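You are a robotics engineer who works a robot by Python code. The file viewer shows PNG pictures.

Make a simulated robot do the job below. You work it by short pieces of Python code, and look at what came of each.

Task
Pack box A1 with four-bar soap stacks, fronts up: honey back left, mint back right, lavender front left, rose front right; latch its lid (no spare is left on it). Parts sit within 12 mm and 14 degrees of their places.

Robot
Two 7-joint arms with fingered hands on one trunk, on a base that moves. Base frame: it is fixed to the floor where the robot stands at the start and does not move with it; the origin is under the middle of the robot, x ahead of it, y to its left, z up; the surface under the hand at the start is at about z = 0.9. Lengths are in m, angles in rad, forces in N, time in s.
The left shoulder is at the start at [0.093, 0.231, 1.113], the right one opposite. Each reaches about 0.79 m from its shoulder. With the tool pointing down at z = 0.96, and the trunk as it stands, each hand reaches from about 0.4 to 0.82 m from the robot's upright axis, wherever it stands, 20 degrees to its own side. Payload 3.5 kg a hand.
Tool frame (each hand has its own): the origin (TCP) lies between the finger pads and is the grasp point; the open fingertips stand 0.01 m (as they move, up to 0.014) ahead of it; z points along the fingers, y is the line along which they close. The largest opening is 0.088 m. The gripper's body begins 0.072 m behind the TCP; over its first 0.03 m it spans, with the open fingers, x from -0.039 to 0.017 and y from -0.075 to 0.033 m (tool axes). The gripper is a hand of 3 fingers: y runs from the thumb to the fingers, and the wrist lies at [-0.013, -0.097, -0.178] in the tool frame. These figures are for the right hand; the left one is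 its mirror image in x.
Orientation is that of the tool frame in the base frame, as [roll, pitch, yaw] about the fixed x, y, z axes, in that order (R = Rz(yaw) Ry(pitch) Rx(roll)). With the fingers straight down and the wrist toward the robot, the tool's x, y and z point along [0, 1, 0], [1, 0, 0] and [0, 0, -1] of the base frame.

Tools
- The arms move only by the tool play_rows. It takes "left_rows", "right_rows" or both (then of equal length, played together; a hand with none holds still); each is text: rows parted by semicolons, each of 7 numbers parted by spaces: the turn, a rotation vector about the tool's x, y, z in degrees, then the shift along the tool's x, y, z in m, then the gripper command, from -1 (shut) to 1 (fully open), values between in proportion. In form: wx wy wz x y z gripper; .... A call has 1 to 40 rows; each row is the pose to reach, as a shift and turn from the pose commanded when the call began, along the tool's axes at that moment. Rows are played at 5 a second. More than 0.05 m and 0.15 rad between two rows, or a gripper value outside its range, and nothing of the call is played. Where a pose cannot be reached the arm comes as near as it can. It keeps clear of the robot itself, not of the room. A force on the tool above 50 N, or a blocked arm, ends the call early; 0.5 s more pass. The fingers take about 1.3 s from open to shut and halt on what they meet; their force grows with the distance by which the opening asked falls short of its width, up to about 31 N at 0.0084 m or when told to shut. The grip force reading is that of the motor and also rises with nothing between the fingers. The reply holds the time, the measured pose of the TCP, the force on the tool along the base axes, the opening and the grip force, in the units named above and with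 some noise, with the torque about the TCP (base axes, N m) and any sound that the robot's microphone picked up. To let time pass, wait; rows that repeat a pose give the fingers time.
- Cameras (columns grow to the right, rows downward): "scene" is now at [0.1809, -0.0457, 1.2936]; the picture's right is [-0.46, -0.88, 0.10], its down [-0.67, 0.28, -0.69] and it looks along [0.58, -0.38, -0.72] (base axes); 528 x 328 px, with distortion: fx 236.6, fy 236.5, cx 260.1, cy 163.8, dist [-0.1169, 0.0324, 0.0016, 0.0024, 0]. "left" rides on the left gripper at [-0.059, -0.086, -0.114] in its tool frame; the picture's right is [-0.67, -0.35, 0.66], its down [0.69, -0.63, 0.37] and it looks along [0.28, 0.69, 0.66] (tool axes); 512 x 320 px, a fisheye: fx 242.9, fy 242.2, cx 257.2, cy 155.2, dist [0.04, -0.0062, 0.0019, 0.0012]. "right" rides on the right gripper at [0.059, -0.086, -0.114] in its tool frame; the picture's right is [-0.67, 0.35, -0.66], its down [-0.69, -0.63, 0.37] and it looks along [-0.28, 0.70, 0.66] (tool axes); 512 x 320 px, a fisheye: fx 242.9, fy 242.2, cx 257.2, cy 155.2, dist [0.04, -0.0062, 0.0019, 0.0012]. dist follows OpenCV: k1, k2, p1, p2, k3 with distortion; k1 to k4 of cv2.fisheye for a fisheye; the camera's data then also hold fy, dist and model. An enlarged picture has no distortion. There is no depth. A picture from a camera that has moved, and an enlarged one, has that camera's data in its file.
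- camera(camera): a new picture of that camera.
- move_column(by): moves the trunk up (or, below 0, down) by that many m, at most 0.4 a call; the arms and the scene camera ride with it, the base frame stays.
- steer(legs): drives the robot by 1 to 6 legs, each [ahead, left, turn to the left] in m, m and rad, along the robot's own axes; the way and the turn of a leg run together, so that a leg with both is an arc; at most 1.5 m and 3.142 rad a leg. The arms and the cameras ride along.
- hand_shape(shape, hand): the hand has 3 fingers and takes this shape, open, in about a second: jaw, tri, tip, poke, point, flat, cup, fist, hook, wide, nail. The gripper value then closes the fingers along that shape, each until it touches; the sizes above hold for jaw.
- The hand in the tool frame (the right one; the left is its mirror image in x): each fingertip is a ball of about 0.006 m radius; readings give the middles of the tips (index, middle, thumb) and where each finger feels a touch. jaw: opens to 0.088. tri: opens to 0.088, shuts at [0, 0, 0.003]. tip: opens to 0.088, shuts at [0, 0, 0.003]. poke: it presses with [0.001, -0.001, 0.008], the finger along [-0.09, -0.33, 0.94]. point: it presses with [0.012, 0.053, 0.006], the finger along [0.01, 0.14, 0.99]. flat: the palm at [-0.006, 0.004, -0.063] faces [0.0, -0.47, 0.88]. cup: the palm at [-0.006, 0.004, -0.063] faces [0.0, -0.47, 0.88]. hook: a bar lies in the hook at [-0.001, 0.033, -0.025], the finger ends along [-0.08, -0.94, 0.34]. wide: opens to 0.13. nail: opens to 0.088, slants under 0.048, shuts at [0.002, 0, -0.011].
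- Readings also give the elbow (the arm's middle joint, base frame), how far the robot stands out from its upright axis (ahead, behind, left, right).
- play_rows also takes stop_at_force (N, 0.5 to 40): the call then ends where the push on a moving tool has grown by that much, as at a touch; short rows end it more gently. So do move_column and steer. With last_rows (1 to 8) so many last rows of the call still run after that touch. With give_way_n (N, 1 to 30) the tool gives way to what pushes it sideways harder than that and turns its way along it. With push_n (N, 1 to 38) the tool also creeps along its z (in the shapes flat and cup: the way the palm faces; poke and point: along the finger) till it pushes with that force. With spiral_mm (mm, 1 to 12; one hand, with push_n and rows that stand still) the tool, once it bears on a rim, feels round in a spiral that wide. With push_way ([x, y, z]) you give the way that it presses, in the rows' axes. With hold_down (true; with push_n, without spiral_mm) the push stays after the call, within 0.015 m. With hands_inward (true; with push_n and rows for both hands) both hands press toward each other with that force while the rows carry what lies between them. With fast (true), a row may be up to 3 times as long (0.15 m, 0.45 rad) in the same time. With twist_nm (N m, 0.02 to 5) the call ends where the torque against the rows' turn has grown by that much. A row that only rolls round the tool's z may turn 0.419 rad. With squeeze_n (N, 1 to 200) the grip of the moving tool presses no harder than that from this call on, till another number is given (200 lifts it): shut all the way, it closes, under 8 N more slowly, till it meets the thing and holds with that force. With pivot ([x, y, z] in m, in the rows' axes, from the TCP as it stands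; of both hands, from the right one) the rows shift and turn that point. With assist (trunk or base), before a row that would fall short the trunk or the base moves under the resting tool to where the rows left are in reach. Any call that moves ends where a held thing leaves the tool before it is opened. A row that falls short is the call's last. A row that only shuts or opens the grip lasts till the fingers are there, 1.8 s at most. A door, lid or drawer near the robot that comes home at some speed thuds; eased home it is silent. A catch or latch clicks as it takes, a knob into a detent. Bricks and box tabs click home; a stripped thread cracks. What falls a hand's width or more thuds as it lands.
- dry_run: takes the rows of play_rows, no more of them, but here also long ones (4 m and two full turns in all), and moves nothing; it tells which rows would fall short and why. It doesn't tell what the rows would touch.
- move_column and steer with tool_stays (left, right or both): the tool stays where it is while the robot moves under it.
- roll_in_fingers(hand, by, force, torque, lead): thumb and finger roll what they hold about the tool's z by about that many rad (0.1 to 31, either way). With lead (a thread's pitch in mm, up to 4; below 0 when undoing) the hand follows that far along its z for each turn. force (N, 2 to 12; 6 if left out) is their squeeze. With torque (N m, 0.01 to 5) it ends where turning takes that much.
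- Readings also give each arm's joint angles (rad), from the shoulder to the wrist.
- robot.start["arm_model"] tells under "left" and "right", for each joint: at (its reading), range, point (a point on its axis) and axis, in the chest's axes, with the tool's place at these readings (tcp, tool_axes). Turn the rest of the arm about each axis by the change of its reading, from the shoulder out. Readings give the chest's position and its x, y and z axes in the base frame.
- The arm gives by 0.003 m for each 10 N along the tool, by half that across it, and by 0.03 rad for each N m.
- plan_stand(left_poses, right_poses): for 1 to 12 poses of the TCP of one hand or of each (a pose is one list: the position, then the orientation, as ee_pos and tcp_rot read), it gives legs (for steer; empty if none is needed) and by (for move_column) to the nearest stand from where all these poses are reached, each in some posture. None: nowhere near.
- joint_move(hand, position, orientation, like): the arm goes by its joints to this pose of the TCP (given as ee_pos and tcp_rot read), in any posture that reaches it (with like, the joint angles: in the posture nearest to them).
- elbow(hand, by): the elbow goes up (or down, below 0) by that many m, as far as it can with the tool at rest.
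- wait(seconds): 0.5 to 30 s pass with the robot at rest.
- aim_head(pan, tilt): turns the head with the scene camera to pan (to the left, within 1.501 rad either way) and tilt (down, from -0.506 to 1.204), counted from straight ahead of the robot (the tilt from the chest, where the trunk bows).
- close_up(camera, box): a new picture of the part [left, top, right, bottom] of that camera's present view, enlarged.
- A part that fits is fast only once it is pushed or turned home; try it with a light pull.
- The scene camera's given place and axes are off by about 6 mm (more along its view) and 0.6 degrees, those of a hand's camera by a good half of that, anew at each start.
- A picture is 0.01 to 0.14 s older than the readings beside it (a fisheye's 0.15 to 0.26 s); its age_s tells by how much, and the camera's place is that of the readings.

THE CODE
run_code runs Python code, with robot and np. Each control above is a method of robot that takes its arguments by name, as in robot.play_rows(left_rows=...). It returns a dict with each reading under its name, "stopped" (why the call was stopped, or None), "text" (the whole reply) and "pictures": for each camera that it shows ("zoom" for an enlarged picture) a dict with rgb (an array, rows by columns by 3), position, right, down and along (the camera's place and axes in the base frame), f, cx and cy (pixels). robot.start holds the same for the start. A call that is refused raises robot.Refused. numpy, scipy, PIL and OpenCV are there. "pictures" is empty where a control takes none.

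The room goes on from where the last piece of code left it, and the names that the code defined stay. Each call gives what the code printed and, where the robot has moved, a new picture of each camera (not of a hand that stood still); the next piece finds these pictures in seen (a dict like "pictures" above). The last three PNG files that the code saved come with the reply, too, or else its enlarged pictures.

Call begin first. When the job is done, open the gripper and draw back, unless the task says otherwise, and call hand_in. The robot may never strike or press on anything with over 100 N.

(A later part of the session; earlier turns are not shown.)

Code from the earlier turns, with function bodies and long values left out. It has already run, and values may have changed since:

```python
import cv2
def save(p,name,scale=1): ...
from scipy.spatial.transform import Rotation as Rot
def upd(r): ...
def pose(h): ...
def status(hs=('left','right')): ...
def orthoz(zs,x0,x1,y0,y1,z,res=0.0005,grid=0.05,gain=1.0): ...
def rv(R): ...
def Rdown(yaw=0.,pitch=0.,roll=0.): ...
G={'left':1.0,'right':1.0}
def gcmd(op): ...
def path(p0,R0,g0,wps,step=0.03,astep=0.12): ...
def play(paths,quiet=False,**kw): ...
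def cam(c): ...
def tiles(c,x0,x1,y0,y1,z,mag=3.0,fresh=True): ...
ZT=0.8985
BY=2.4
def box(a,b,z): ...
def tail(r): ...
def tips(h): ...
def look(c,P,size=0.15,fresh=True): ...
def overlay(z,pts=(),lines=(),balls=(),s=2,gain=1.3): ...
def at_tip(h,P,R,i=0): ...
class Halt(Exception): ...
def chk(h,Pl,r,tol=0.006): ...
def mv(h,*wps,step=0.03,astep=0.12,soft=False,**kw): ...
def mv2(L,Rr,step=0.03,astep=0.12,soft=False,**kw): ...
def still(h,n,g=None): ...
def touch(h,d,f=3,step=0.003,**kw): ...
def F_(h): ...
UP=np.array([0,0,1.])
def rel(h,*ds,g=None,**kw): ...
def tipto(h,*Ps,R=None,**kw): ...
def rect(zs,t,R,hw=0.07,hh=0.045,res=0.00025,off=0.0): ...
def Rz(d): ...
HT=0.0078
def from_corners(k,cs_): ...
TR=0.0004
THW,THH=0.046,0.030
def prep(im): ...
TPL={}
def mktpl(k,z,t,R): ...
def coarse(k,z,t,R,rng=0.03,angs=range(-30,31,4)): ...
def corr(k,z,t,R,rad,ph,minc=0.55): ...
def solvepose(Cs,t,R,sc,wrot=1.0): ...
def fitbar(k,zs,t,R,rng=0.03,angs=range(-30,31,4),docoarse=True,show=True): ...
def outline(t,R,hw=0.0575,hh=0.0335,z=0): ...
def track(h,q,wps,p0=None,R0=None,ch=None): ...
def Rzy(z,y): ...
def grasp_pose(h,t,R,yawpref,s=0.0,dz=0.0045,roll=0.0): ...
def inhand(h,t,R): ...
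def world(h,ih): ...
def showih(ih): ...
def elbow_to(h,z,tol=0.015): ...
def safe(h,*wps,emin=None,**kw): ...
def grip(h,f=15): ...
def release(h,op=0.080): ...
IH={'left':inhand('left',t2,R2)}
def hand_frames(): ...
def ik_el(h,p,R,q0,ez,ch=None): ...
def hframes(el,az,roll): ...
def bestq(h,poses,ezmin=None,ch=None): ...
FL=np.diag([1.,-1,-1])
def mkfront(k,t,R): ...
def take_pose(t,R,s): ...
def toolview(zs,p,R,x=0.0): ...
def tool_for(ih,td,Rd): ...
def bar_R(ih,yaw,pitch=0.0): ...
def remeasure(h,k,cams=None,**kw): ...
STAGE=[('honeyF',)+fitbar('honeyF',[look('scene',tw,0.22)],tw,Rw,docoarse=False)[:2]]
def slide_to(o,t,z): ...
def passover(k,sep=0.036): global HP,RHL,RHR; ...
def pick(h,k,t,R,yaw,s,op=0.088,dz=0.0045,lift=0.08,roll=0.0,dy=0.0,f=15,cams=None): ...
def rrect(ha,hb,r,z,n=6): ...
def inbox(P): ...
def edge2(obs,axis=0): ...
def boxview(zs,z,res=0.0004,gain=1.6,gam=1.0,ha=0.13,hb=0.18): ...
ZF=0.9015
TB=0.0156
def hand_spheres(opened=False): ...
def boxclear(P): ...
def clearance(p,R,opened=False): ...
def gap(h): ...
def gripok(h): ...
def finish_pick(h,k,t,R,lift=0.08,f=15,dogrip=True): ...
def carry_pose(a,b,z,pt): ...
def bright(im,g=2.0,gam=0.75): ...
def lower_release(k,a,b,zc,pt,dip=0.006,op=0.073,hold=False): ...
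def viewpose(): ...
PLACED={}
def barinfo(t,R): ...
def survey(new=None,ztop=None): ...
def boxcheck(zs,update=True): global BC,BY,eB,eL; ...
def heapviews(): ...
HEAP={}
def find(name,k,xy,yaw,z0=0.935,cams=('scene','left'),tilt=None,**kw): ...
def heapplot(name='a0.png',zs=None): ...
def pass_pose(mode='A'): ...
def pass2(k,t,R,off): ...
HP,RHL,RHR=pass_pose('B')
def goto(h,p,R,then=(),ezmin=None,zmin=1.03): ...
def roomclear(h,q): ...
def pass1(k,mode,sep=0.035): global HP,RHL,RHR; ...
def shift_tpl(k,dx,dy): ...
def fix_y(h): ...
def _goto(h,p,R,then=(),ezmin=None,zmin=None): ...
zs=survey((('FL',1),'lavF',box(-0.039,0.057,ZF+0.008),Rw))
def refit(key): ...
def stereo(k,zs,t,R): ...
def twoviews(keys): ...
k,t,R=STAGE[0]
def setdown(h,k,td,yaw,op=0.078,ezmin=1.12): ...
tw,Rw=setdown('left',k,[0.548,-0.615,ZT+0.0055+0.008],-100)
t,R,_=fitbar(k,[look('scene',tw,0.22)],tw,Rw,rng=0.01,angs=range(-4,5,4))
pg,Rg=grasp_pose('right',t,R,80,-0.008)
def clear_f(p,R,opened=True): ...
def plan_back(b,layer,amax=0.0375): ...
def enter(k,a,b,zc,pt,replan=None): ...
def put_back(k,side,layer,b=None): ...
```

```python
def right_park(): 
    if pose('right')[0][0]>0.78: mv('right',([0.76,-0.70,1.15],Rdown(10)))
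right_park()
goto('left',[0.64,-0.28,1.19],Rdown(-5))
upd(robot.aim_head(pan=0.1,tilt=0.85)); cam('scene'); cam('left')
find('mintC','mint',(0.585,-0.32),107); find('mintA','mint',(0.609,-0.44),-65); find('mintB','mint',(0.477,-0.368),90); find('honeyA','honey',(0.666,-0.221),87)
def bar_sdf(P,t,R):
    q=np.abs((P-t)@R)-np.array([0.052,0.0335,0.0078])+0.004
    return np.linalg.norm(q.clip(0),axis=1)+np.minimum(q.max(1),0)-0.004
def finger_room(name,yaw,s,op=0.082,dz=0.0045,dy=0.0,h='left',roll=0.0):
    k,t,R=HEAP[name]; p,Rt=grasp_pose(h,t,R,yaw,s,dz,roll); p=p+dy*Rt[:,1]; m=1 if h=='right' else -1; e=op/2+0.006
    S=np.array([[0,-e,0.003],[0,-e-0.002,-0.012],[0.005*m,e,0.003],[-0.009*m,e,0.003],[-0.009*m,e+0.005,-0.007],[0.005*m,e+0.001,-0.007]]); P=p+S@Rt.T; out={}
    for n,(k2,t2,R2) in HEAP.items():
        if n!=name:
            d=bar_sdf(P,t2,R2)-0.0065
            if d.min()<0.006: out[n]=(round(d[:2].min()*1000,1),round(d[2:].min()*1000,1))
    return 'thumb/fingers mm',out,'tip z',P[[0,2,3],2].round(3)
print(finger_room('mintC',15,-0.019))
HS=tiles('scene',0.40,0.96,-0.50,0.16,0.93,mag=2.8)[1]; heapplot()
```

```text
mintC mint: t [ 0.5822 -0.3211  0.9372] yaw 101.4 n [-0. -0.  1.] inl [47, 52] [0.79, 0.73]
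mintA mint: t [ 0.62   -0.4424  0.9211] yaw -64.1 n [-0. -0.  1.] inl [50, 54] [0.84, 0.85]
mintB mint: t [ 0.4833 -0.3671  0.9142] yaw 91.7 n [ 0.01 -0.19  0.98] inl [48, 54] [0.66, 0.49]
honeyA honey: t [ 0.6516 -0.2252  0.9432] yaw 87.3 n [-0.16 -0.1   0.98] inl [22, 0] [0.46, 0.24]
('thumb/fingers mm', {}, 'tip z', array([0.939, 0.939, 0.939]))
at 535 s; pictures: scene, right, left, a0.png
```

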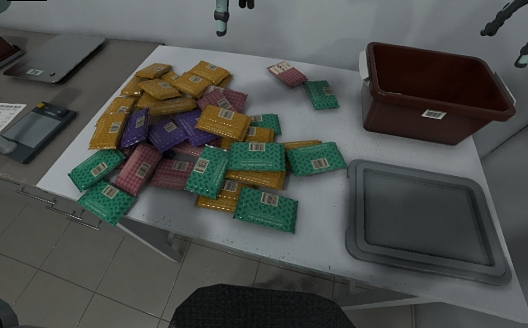

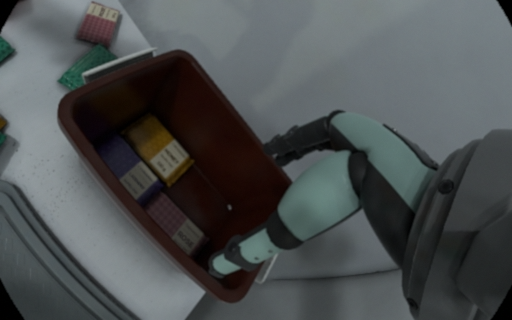

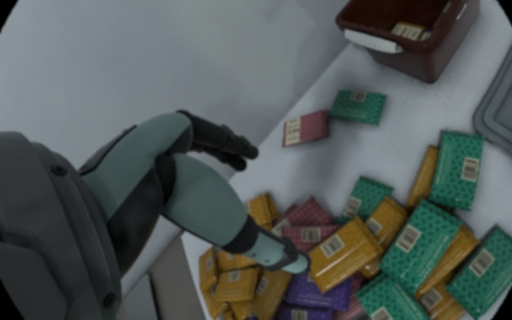

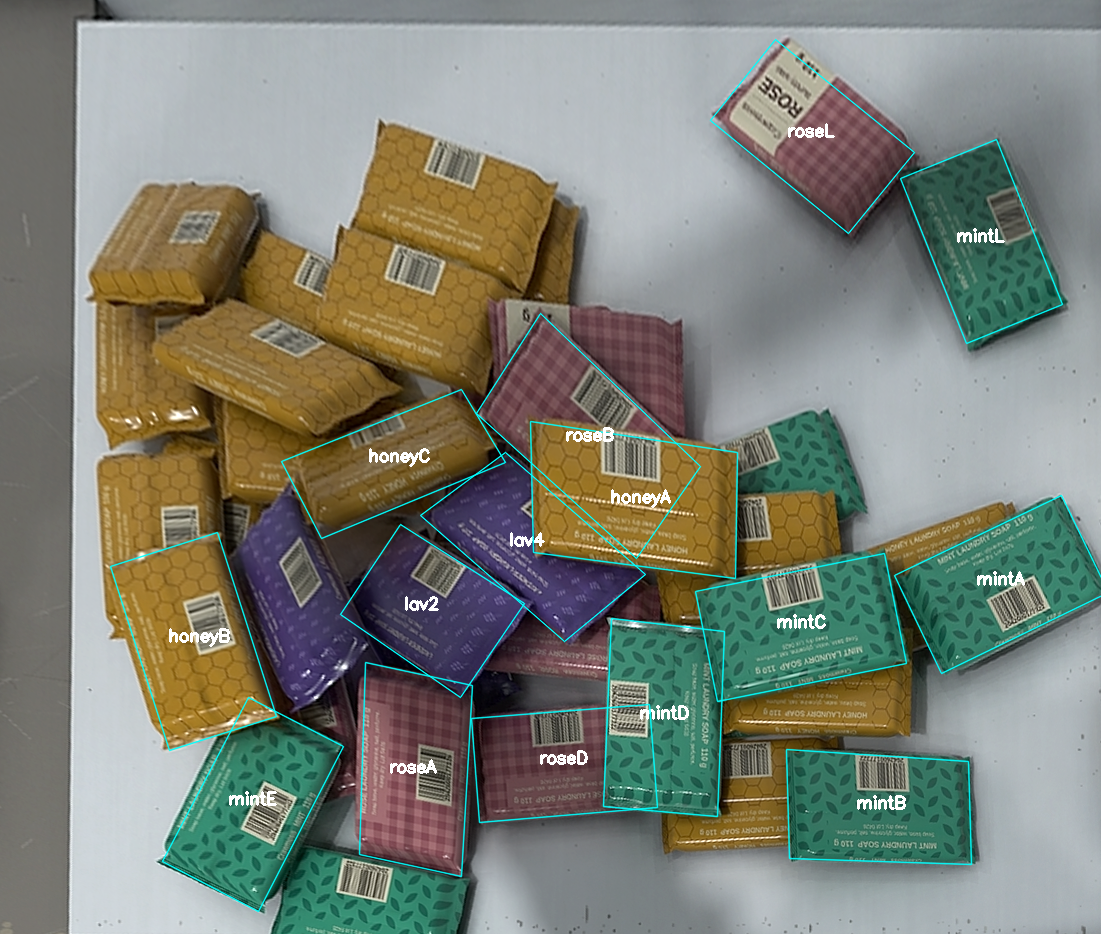

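```python
def fetch(name,yaw,s,op=0.084,ez=1.12,up=(0.66,-0.30,1.15),**kw):
    k,t,R=HEAP[name]; pg,Rg=grasp_pose('left',t,R,yaw,s,kw.get('dz',0.0045),kw.get('roll',0.0)); n=-Rg[:,2]
    hov=pg+0.06*n; hov[2]=max(hov[2],1.07)
    goto('left',hov,Rg,then=[(pg,Rg)],ezmin=ez)
    pick('left',k,t,R,yaw,s,op=op,**kw); HEAP.pop(name)
    return after_pick()
def after_pick():
    p,R=pose('left')
    if p[2]<1.09: mv('left',([p[0],p[1],1.10],))
    return 'A' if IH['left'][1][1,1]<0 else 'B'
def passall(k,mode):
    upd(robot.aim_head(pan=0.0,tilt=0.5))
    PS=pass1(k,mode); pass2(k,*PS)
mode=fetch('mintC',11,-0.019); print(mode)
passall('mint',mode)
save(np.vstack([TPL['mintF'],TPL['lavF'],TPL['roseF'],TPL['honeyF']]),'a1.png',1.5)
```

```text
mint: t [ 0.5814 -0.3215  0.9381] yaw 101.3 n [0.01 0.   1.  ] inl [9, 22] 
  at grasp, off (tool mm) [-0.2  0.4 -2.2] [ 0.2 -0.1 -0.4]  
  grip 0.0707 15.1 [[-0.0044, 0.041, 0.0046], [0.0102, 0.0404, 0.0034], [-0.0005, -0.0366, 0.0033]] [ 0.5 -0.7 -0.2]
   inliers [18, 16]   in hand: t(mm) [20.6  2.8  7.8] u [ 1.    -0.013 -0.015] v [-0.013 -1.    -0.005] n [-0.015  0.006 -1.   ]
A
mint: t [ 0.701  -0.3474  1.1521] yaw -178.0 n [-0.11  0.99  0.05] inl [21, 0] 
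   in hand: t(mm) [19.1  2.   6.1] u [ 0.998  0.005 -0.068] v [ 0.003 -1.    -0.016] n [-0.068  0.016 -0.998]
  grip 0.0656 15.5 [[0.0051, 0.0414, 0.0051], [-0.0088, 0.0408, 0.003], [-0.0004, -0.0349, 0.0035]] [-1.9 -0.2  1.6]
   inliers [39]   in hand: t(mm) [18.7  6.2  8. ] u [-1.    -0.001 -0.028] v [-0.001  1.     0.008] n [ 0.028  0.008 -1.   ]
at 562 s; pictures: scene, right, left, a1.png
```

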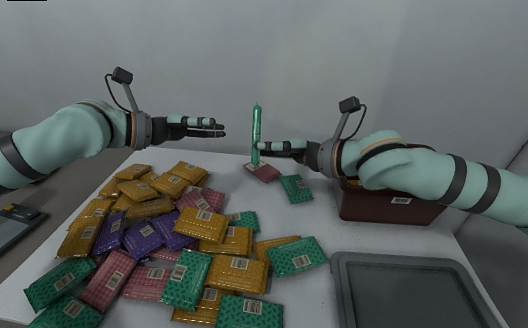

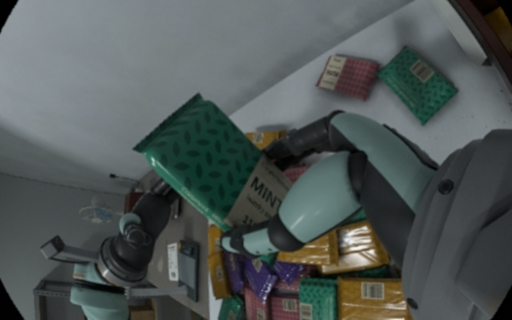

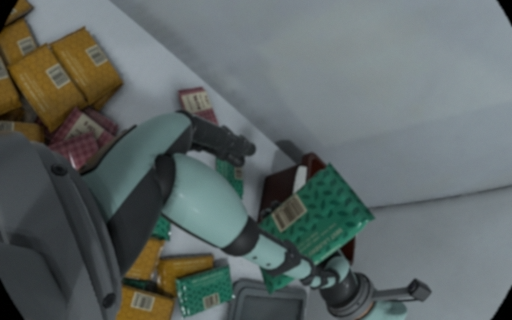

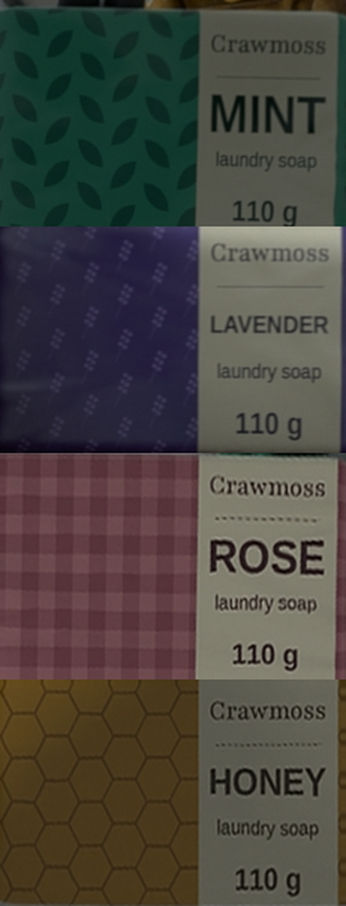

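```python
shift_tpl('mintF',0,-7.3); shift_tpl('lavF',-1,2)
remeasure('right','mintF'); t,R=world('right',IH['right'])
t2,R2,_=fitbar('mint',[look('left',t,0.16)],t,R@FL,docoarse=False); showih(inhand('right',t2,R2@FL))
save(overlay(look('scene',t,0.2),lines=[outline(t,R)],balls=tips('right')),'a0.png')
```

```text
inliers [44]   in hand: t(mm) [18.6  3.4  8.1] u [-1.    -0.004 -0.031] v [-0.004  1.     0.015] n [ 0.031  0.015 -0.999]
mint: t [ 0.7015 -0.3449  1.1504] yaw -174.5 n [-0.13  0.99  0.03] inl [36] 
   in hand: t(mm) [16.5  4.5  6.3] u [-0.999 -0.008 -0.034] v [-0.008  1.     0.011] n [ 0.033  0.011 -0.999]
at 562 s; pictures: a0.png
```

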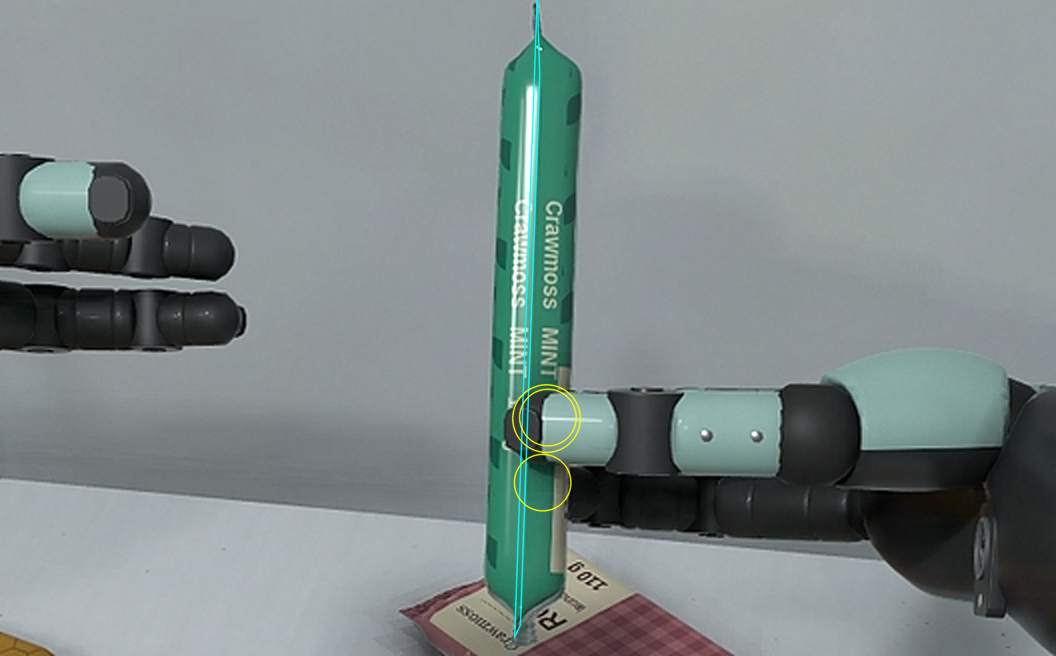

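```python
def pass2(k,t,R,off):
    pt,Rt=take_pose(t,R,0); s=(pose('left')[0]-t)@Rt[:,0]+off; pt=pt+s*Rt[:,0]+0.001*Rt[:,1]+0.0018*Rt[:,2]
    if np.linalg.norm(rv(Rt.T@RHR))>0.3 or abs(s)>0.03: raise Halt(f'bar askew {s}')
    mv('right',(pt-0.03*Rt[:,2],Rt,1.0)); mv('right',(pt,Rt),step=0.005,stop_at_force=4)
    grip('right')
    if not gripok('right'): raise Halt('odd grip')
    release('left',0.088); mv('left',(pose('left')[0]-0.07*pose('left')[1][:,2],),step=0.02)
    IH['right']=inhand('right',t,R@FL); remeasure('right',k+'F')
    if not gripok('right'): raise Halt('lost grip')
IH['right']=inhand('right',t2,R2@FL)
TPL['mintF']=cv2.warpAffine(TPL['mintF'],cv2.getRotationMatrix2D((115,75),0,0.987),TPL['mintF'].shape[1::-1],flags=cv2.INTER_CUBIC,borderMode=cv2.BORDER_REPLICATE)
def left_park(): goto('left',[0.64,-0.20,1.19],Rdown(-10))
left_park(); upd(robot.aim_head(pan=-0.3,tilt=0.6))
put_back('mintF','R',1)
```

```text
Traceback (most recent call last):
  File "code82", line 28, in put_back
    a,zc,pt=enter(k,0.03,b,ZF+layer*TB+0.01,0,replan=lambda:plan_back(b,layer))
            ~~~~~^^^^^^^^^^^^^^^^^^^^^^^^^^^^^^^^^^^^^^^^^^^^^^^^^^^^^^^^^^^^^^
  File "code82", line 15, in enter
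    goto('right',*top,then=[midp,low],ezmin=1.14)
    ~~~~^^^^^^^^^^^^^^^^^^^^^^^^^^^^^^^^^^^^^^^^^
  File "code70", line 5, in goto
    try: return _goto(h,p,R,then,ezmin,zmin)
                ~~~~~^^^^^^^^^^^^^^^^^^^^^^^
  File "code76", line 6, in _goto
    if min(cl)<min(0.02,cl[0]-0.004,cl[-1]-0.004) or cl[-1]<0.012: raise Halt(f'path {h}: clearances {np.round(cl,3)}')
                                                                   ^^^^^^^^^^^^^^^^^^^^^^^^^^^^^^^^^^^^^^^^^^^^^^^^^^^^
Halt: path right: clearances [ 0.077  0.067  0.061  0.048  0.011 -0.008 -0.008 -0.006  0.001  0.007  0.016  0.026  0.038  0.051]
at 565 s; pictures: scene, left
```

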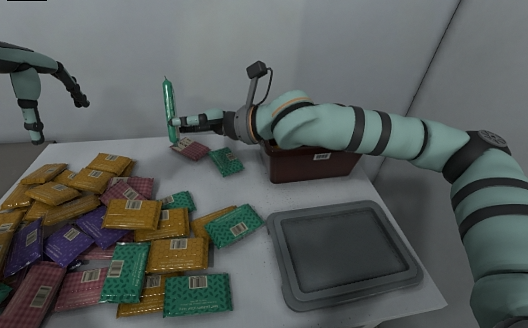

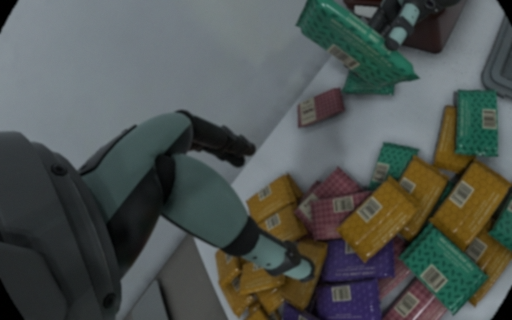

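```python
goto0=goto
def goto(h,p,R,then=(),ezmin=None,zmin=1.03):
    try: return goto0(h,p,R,then,ezmin,zmin)
    except Halt as e:
        if not str(e).startswith('path'): raise
        p0,R0=pose(h); pm=(p0+np.array(p))/2; pm[2]=max(p0[2],p[2],1.13)+0.04; pm[0]=min(pm[0],0.72); Rm=R0@Rot.from_rotvec(rv(R0.T@R)*0.6).as_matrix()
        print('  (via raised pose)'); goto0(h,pm,Rm,(),1.12,zmin); return goto0(h,p,R,then,ezmin,zmin)
put_back('mintF','R',1)
```

```text
(via raised pose)
   inliers [44, 0]   in hand: t(mm) [19.1  3.   6.9] u [-0.993 -0.003 -0.118] v [-0.006  1.     0.024] n [ 0.118  0.025 -0.993]
Traceback (most recent call last):
  File "code82", line 28, in put_back
    a,zc,pt=enter(k,0.03,b,ZF+layer*TB+0.01,0,replan=lambda:plan_back(b,layer))
            ~~~~~^^^^^^^^^^^^^^^^^^^^^^^^^^^^^^^^^^^^^^^^^^^^^^^^^^^^^^^^^^^^^^
  File "code82", line 20, in enter
    if replan: a,zc,pt=replan()
                       ~~~~~~^^
  File "code82", line 28, in <lambda>
    a,zc,pt=enter(k,0.03,b,ZF+layer*TB+0.01,0,replan=lambda:plan_back(b,layer))
                                                            ~~~~~~~~~^^^^^^^^^
  File "code82", line 12, in plan_back
    print('  back plan',np.round(best,4)); return best
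                        ~~~~~~~~^^^^^^^^
TypeError: unsupported operand type(s) for *: 'NoneType' and 'float'
at 569 s; pictures: scene, right, 846_zoom.png, 848_zoom.png
```

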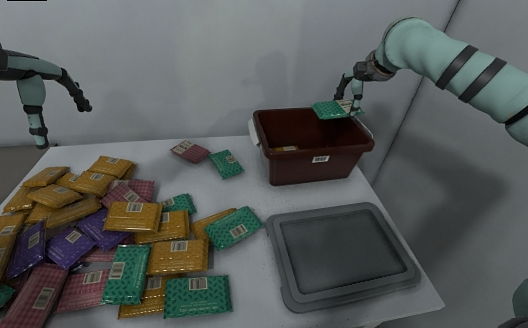

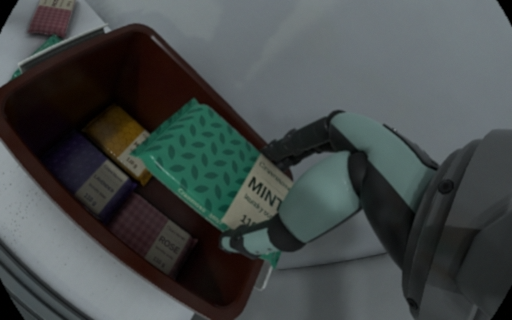

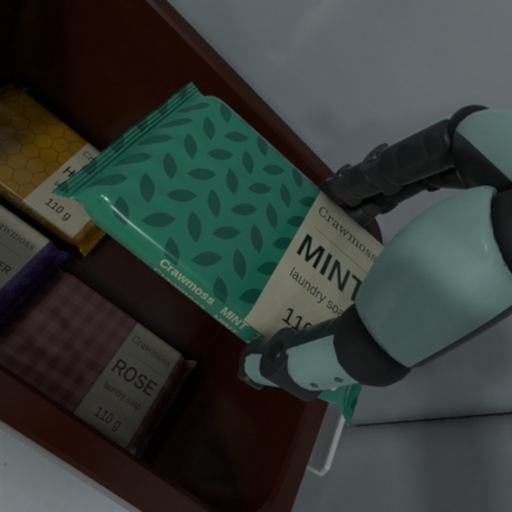

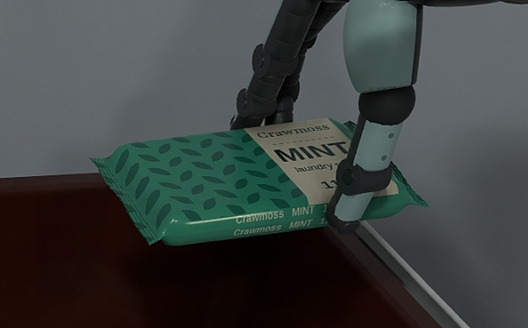

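```python
ROLL=0.0
def carry_pose(a,b,z,pt):
    Rb=bar_R(IH['right'],BY,pt); Rb=Rot.from_rotvec(np.radians(ROLL)*Rdown(BY,pt)[:,1]).as_matrix()@Rb
    return tool_for(IH['right'],box(a,b,z),Rb)
def plan_back(b,layer,amax=0.0375):
    global ROLL
    out=[]
    for ROLL in(0,-2,2,-4,4,-6,6,-8,8):
        best=None
        for pt in range(0,-15,-2):
            p,R=carry_pose(0.03,b,0,pt); low=(p+R@[0,-0.0425,0.003])[2]-0.0075
            zc=ZF+layer*TB+0.0015-low
            p,R=carry_pose(0.03,b,zc,pt); a=min(amax,0.03+clear_f(p,R)['fing']-0.0012)
            c=clear_f(*carry_pose(a,b,zc,pt))
            if min(c['cam'],c['flange'],c['wrist'])>0.006 and (best is None or a>best[0]+0.0003): best=(a,zc,pt)
        if best: print('  back plan',np.round(best,4),'roll',ROLL); return best
    ROLL=0; raise Halt('no back plan')
def put_back(k,side,layer,b=None,amax=0.0375):
    global ROLL
    b=b or (0.057 if side=='L' else -0.057); ROLL=0
    a,zc,pt=enter(k,0.03,b,ZF+layer*TB+0.01,0,replan=lambda:plan_back(b,layer,amax))
    tw,Rw=lower_release(k,a,b,zc,pt,dip=0.0); ROLL=0
    zs=survey((('B'+side,layer),k,box(a+0.004,b,ZF+(layer-0.5)*TB),Rw)); boxcheck(zs); refit(('F'+side,layer))
put_back('mintF','R',1,b=-0.0575); refit(('BL',1))
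```

```text
inliers [44, 0]   in hand: t(mm) [18.2  2.9  7.5] u [-0.992 -0.002 -0.125] v [-0.005  1.     0.025] n [ 0.125  0.026 -0.992]
  back plan [0.0285 0.9225 0.    ] roll -8
  min clear {'thumb': 35, 'fing': 3, 'palm': 22, 'cam': 6, 'wrist': 21, 'flange': 9}
  down: bar at [ 0.0289 -0.0585  0.0008] free [-0.6 -0.3 -0.3] {'thumb': 34, 'fing': 1, 'palm': 21, 'cam': 8, 'wrist': 22, 'flange': 9} 
   ('BR', 1) a 28.7 b -57.9 h 15.5 yaw 2.3 tilt 2.2 print up [48]
   box: front -0.1046 back 0.1018 left 0.1416 -> shift a -1.4 b -0.4 yaw -0.00 (n 26)
   ('FR', 1) a -40.2 b -55.5 h 5.8 yaw 2.8 tilt 1.7 print up [51]
   ('BL', 1) a 39.0 b 54.5 h 7.8 yaw 2.6 tilt 1.3 print up [38]
at 583 s; pictures: scene, right, a0.png
```

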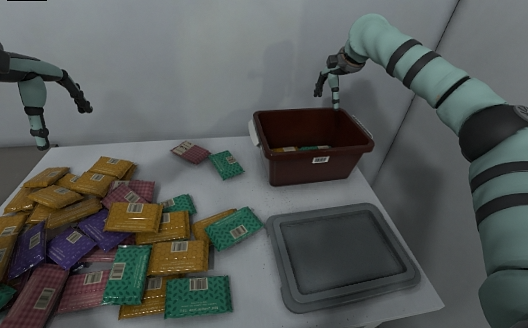

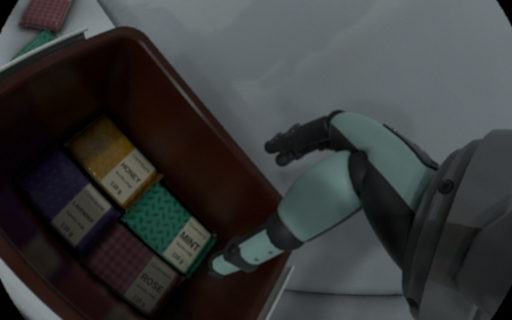

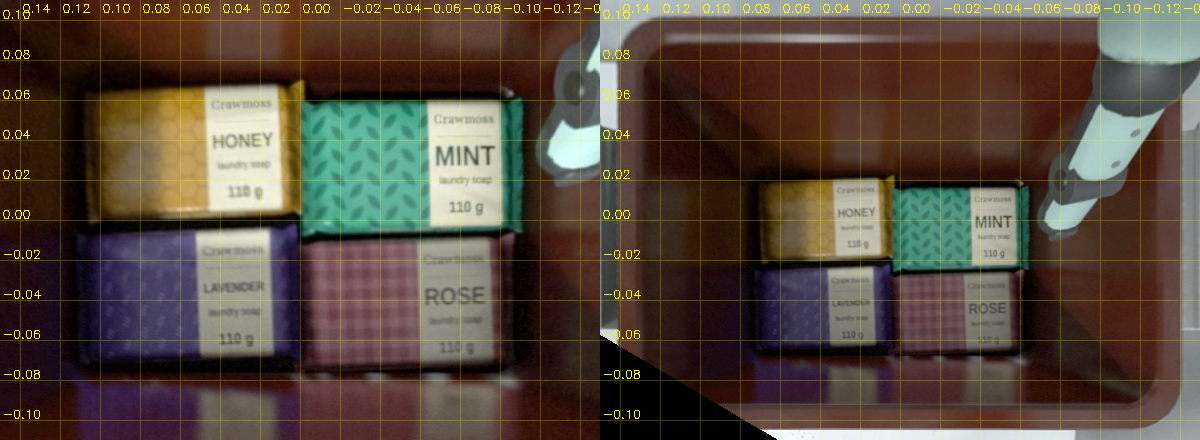

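```python
def view2(side):
    return (box(0.04,-0.155,1.095),Rdown(BY+0,5)) if side=='R' else (box(0.045,0.075,1.095),Rdown(BY+20,5))
def stereo_check(keys,side,update=True):
    mv('right',viewpose()+(1.0,)); cam('right'); Z={key:[look('right',PLACED[key][1],0.17,fresh=False)] for key in keys}
    mv('right',view2(side)); cam('right')
    for key in keys:
        Z[key].append(look('right',PLACED[key][1],0.17,fresh=False)); k,t,R=PLACED[key]
        t,R,n,s=stereo(k,Z[key],t,R); print('  stereo',key,barinfo(t,R),n,round(s,4))
        if n and update: PLACED[key]=(k,t,R)
    return Z
Z=stereo_check([('BR',1),('FR',1)],'R')
save(np.vstack([np.hstack([bright(rect([z],*PLACED[key][1:],0.07,0.045,off=HT),1.3) for z in Z[key]]) for key in Z]),'a0.png')
```

```text
stereo ('BR', 1) a 30.6 b -59.4 h 16.8 yaw 2.4 tilt 2.1 print up 47 0.9977
  stereo ('FR', 1) a -39.2 b -55.8 h 12.3 yaw 2.8 tilt 0.3 print up 48 0.9835
at 589 s; pictures: scene, right, a0.png
```

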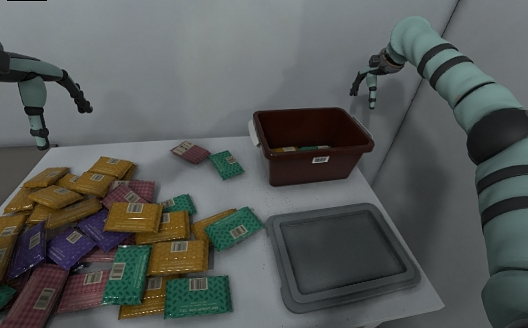

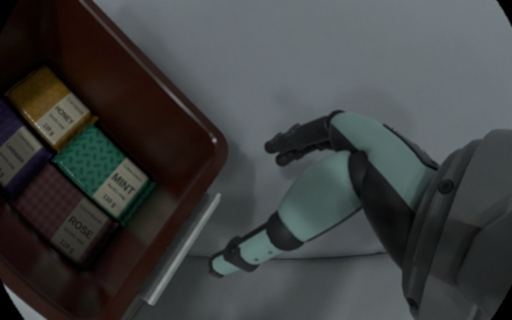

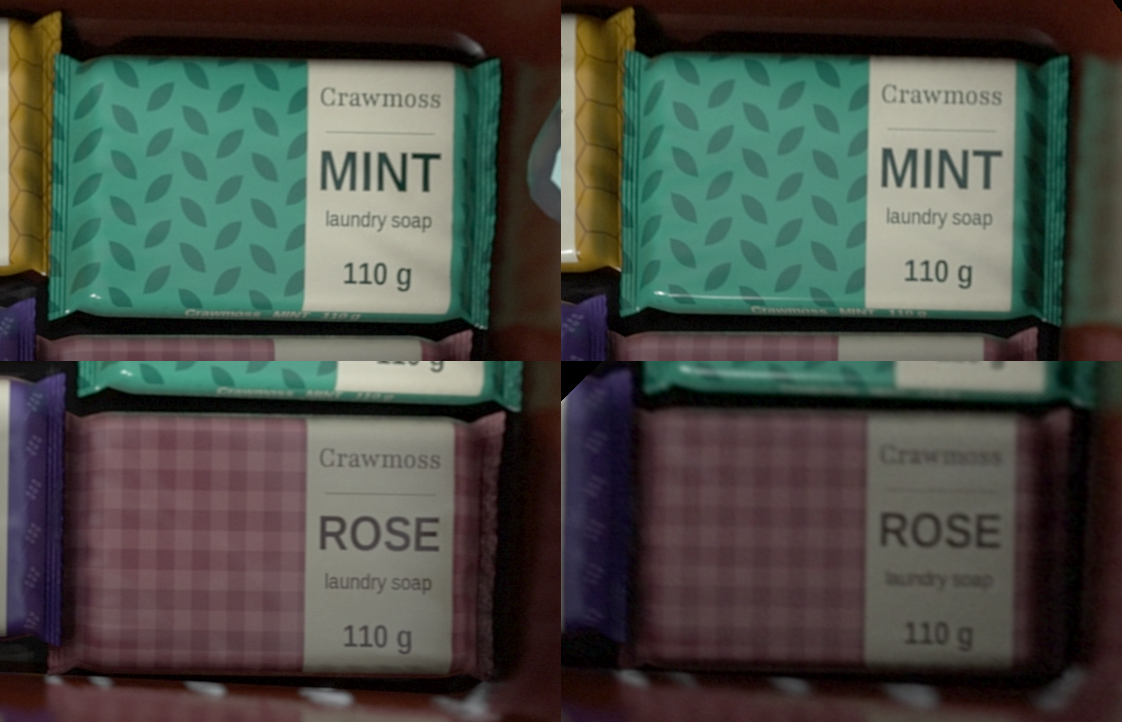

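```python
def drag(key,a,b,dyaw=0.0,f=4,pt=0,op=0.034,inward=0.008,layer_h=None,lift=True):
    k,t,R=PLACED[key]; x=inbox(t); ztop=ZF+key[1]*TB; off=-np.sign(x[1])*inward
    Rt=Rdown(BY,pt); tipz=0.0095
    def tp(a_,b_,z_): return box(a_,b_+off,z_)-0.003*Rt[:,2]
    zc=ztop+0.0065+abs(np.sin(np.radians(pt)))*(op/2+0.006)
    sh=-np.sign(pt)*(op/2+0.006)*np.cos(np.radians(pt))*0.5 if pt else 0
    W=[(tp(x[0]*0.7,x[1],1.075),Rt,gcmd(op)),(tp(x[0]+sh,x[1],zc+0.014),Rt)]
    print('  clear',clearance(tp(x[0]+sh,x[1],zc),Rt),clearance(tp(a+sh,b,zc),Rt))
    mv('right',*W,step=0.02)
    r=mv('right',(tp(x[0]+sh,x[1],zc-0.006),Rt),step=0.002,stop_at_force=2,soft=True,quiet=True)
    print('  touch: top at h',round((tips('right')[:,2].min()-0.006-ZF)*1000,1),bool(r['stopped']))
    p,R0=pose('right'); d=box(a,b,0)-box(x[0],x[1],0); n=max(2,int(np.linalg.norm(d)/0.0015))
    P=[(p,R0,G['right'])]*4+[(p+d*s,Rz(dyaw*s)@R0,G['right']) for s in np.linspace(0,1,n+1)[1:]]; P+=[P[-1]]*2
    r=play({'right':P},push_n=f,push_way=[float(v) for v in R0.T@[0,0,-1]]); print('  after: moved',(inbox(pose('right')[0])-inbox(p)).round(4),'F',F_('right').round(1),'top h',((tips('right')[:,2]-0.006-ZF)*1000).round(1))
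    rel('right',0.004*UP,0.012*UP,0.03*UP)
    if lift: mv('right',(tp(a*0.7,b,1.075),Rt),step=0.03)
PLACED['BR',1]=(PLACED['BR',1][0],box(0.0295,-0.0585,ZF+0.012),PLACED['BR',1][2])
mv('right',viewpose())
drag(('BL',1),0.038,0.058,dyaw=-2)
drag(('BR',1),0.036,-0.058,dyaw=-2)
zs=survey(ztop=ZF+TB); boxcheck(zs)
for key in PLACED: refit(key)
```

```text
!! right off by [0.0028 0.006  0.0037] 0.004 rad; stopped=None
right p [ 0.8703 -0.7024  1.0987] x [-0.13  0.99 -0.  ] y [ 0.99  0.13 -0.09] z [-0.09 -0.02 -1.  ] F [ 1.  -0.3  0.7] op 0.0812 gf 0.1 elb [ 0.521 -0.813  1.214] q [ 1.56  1.18 -1.05  1.09  1.87 -1.53  0.74]
base [ 0.167  -0.4275  0.1585] chest [ 0.1797 -0.4267  1.1577] out [0.718, 0.265, 0.491, 0.5] trunk [-0.233, 0.221] t 592.1 stopped None
Traceback (most recent call last):
  File "code90", line 19, in <module>
    mv('right',viewpose())
    ~~^^^^^^^^^^^^^^^^^^^^
  File "code23", line 10, in mv
    if not soft and not chk(h,P[-1],r): status([h]); raise Halt('move fell short')
                                                     ^^^^^^^^^^^^^^^^^^^^^^^^^^^^^
Halt: move fell short
at 592 s; pictures: scene, right
```

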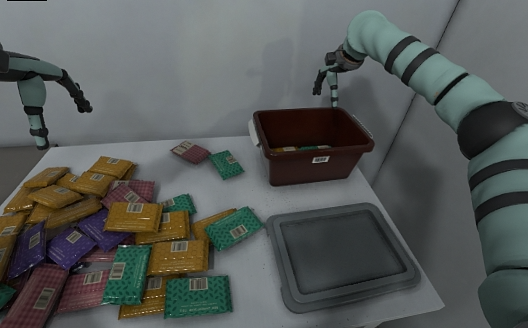

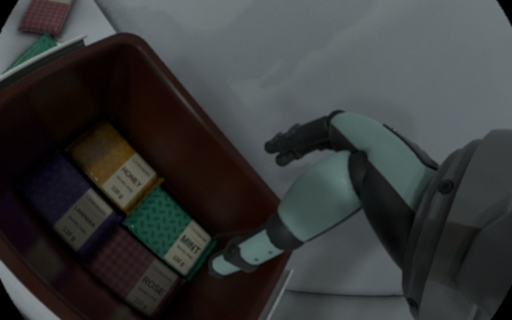

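```python
def mv(h,*wps,step=0.03,astep=0.12,soft=False,**kw):
    P=path(*pose(h),G[h],wps,step,astep); r=play({h:P},**kw)
    if soft: return r
    if not r['stopped'] and 'reach' not in tail(r) and 0.003<np.linalg.norm(pose(h)[0]-P[-1][0])<0.012:
        upd(robot.wait(seconds=0.5))
        if np.linalg.norm(pose(h)[0]-P[-1][0])>0.002: r=play({h:[P[-1]]*2},**kw)
    if not chk(h,P[-1],r): status([h]); raise Halt('move fell short')
    return r
drag(('BL',1),0.038,0.058,dyaw=-2)
drag(('BR',1),0.036,-0.058,dyaw=-2)
zs=survey(ztop=ZF+TB); boxcheck(zs)
for key in PLACED: refit(key)
```

```text
clear {'thumb': 62, 'fing': -12, 'palm': 14, 'cam': 8, 'wrist': 26, 'flange': 40} {'thumb': 60, 'fing': -11, 'palm': 15, 'cam': 5, 'wrist': 26, 'flange': 39}
  touch: top at h 18.3 True
  after: moved [-0.0018  0.0036 -0.0004] F [ 0.1 -0.7  3.7] top h [18.9 18.1 19.2]
  clear {'thumb': 60, 'fing': -2, 'palm': 23, 'cam': 11, 'wrist': 23, 'flange': 31} {'thumb': 60, 'fing': -9, 'palm': 17, 'cam': 16, 'wrist': 25, 'flange': 31}
  touch: top at h 20.4 True
  after: moved [0.0069 0.0016 0.0003] F [-2.2 -1.   5.8] top h [21.4 20.9 21. ]
   box: front -0.0990 back 0.1075 left 0.1432 -> shift a 4.2 b 2.3 yaw -0.88 (n 29)
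   ('FR', 1) a -38.9 b -55.4 h 6.2 yaw 2.6 tilt 1.6 print up [51]
   ('FL', 1) a -34.4 b 58.4 h 6.0 yaw 2.1 tilt 2.7 print up [44]
   ('BL', 1) a 40.9 b 56.3 h 8.0 yaw 2.2 tilt 1.4 print up [36]
   ('BR', 1) a 31.5 b -57.9 h 15.2 yaw 2.0 tilt 1.7 print up [49]
at 618 s; pictures: scene, right, a0.png
```

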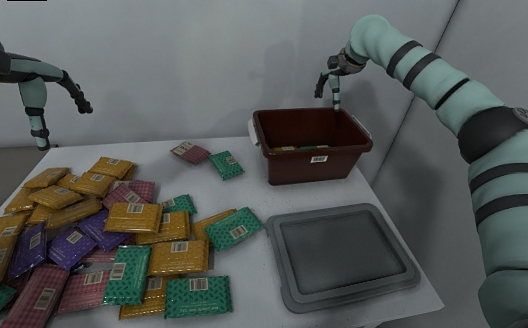

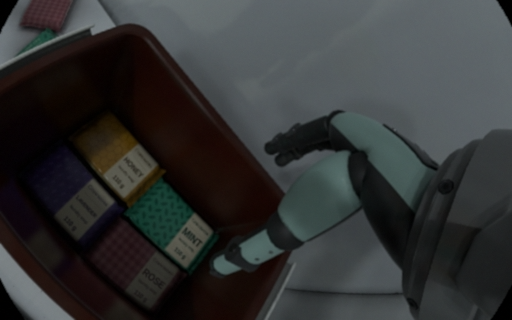

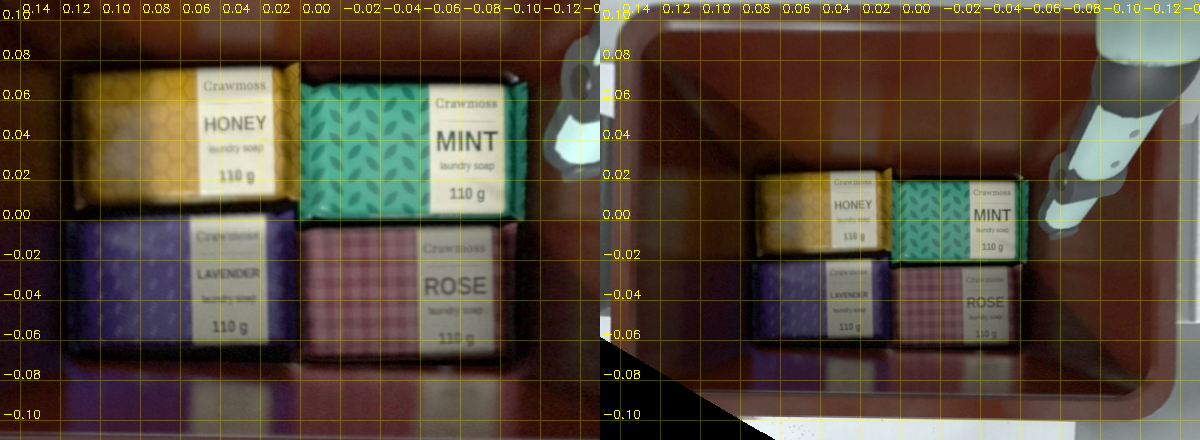

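```python
boxcheck(zs)
k,t,R=PLACED['BR',1]; zq=look('right',t,0.17,fresh=False); t=slide_to(zq['position'],t+HT*R[:,2],ZF+0.0156+0.0015)-HT*UP; R=Rz(np.degrees(np.arctan2(R[1,0],R[0,0]))-0.8); PLACED['BR',1]=(k,t,R); print(barinfo(t,R))
TPL['mintF']=rect([zq],t,R,THW,THH,TR,off=HT)
right_park()
goto('left',[0.62,-0.10,1.17],Rdown(-15))
upd(robot.aim_head(pan=0.45,tilt=0.8)); cam('scene'); cam('left')
def refind(name,cams=('scene','left'),**kw):
    k,t,R=HEAP[name]; zs=[look(c,t,0.24 if c=='scene' else 0.18,fresh=False) for c in cams]; print(name,end=' ')
    t,R,inl=fitbar(k,zs,t,R,**{**dict(docoarse=False),**kw}); HEAP[name]=(k,t,R); return zs
for n in('lav2','lav4','roseA','honeyB','mintD','roseD'): refind(n)
find('lav3','lav',(0.60,-0.017),17,tilt=(25,0))
find('roseA','rose',(0.498,-0.089),-4)
zl=tiles('left',0.42,0.76,-0.30,0.12,0.93,mag=3.5,fresh=False)[1]; zs_=tiles('scene',0.42,0.76,-0.30,0.12,0.93,mag=4,fresh=False)[1]
save(bright(orthoz(zl,0.42,0.76,-0.30,0.12,0.935,res=0.0004),1.5,0.8),'a0.png'); save(bright(orthoz(zs_,0.42,0.76,-0.30,0.12,0.935,res=0.0004),1.5,0.8),'a1.png'); print(zl[0]['position'])
```

```text
box: front -0.1020 back 0.1045 left 0.1420 -> shift a 1.3 b 0.3 yaw -0.27 (n 27)
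a 32.9 b -59.5 h 9.3 yaw 1.4 tilt 0.0 print up
lav2 lav: t [ 0.5964 -0.096   0.9313] yaw 54.5 n [0.1  0.18 0.98] inl [48, 48] 
lav4 lav: t [ 0.6385 -0.1566  0.9266] yaw 48.9 n [ 0.14 -0.13  0.98] inl [30, 34] 
roseA rose: t [ 0.5055 -0.0726  0.9153] yaw -12.0 n [-0.19  0.04  0.98] inl [43, 23] 
honeyB honey: t [0.5732 0.0421 0.9373] yaw 17.6 n [-0. -0.  1.] inl [50, 13] 
mintD mint: t [ 0.5338 -0.2352  0.9247] yaw 177.6 n [-0.   -0.12  0.99] inl [50, 54] 
roseD rose: t [ 0.5156 -0.1627  0.9054] yaw 94.7 n [0. 0. 1.] inl [33, 35] 
lav3 lav: t [ 0.6019 -0.0127  0.93  ] yaw 26.2 n [-0.07  0.28  0.96] inl [49, 47] [0.23, 0.25]
roseA rose: t [ 0.5055 -0.0727  0.9154] yaw -11.9 n [-0.19  0.04  0.98] inl [42, 23] [0.58, 0.26]
[ 0.5212 -0.1353  1.2846]
at 639 s; pictures: scene, right, left, a0.png, a1.png
```

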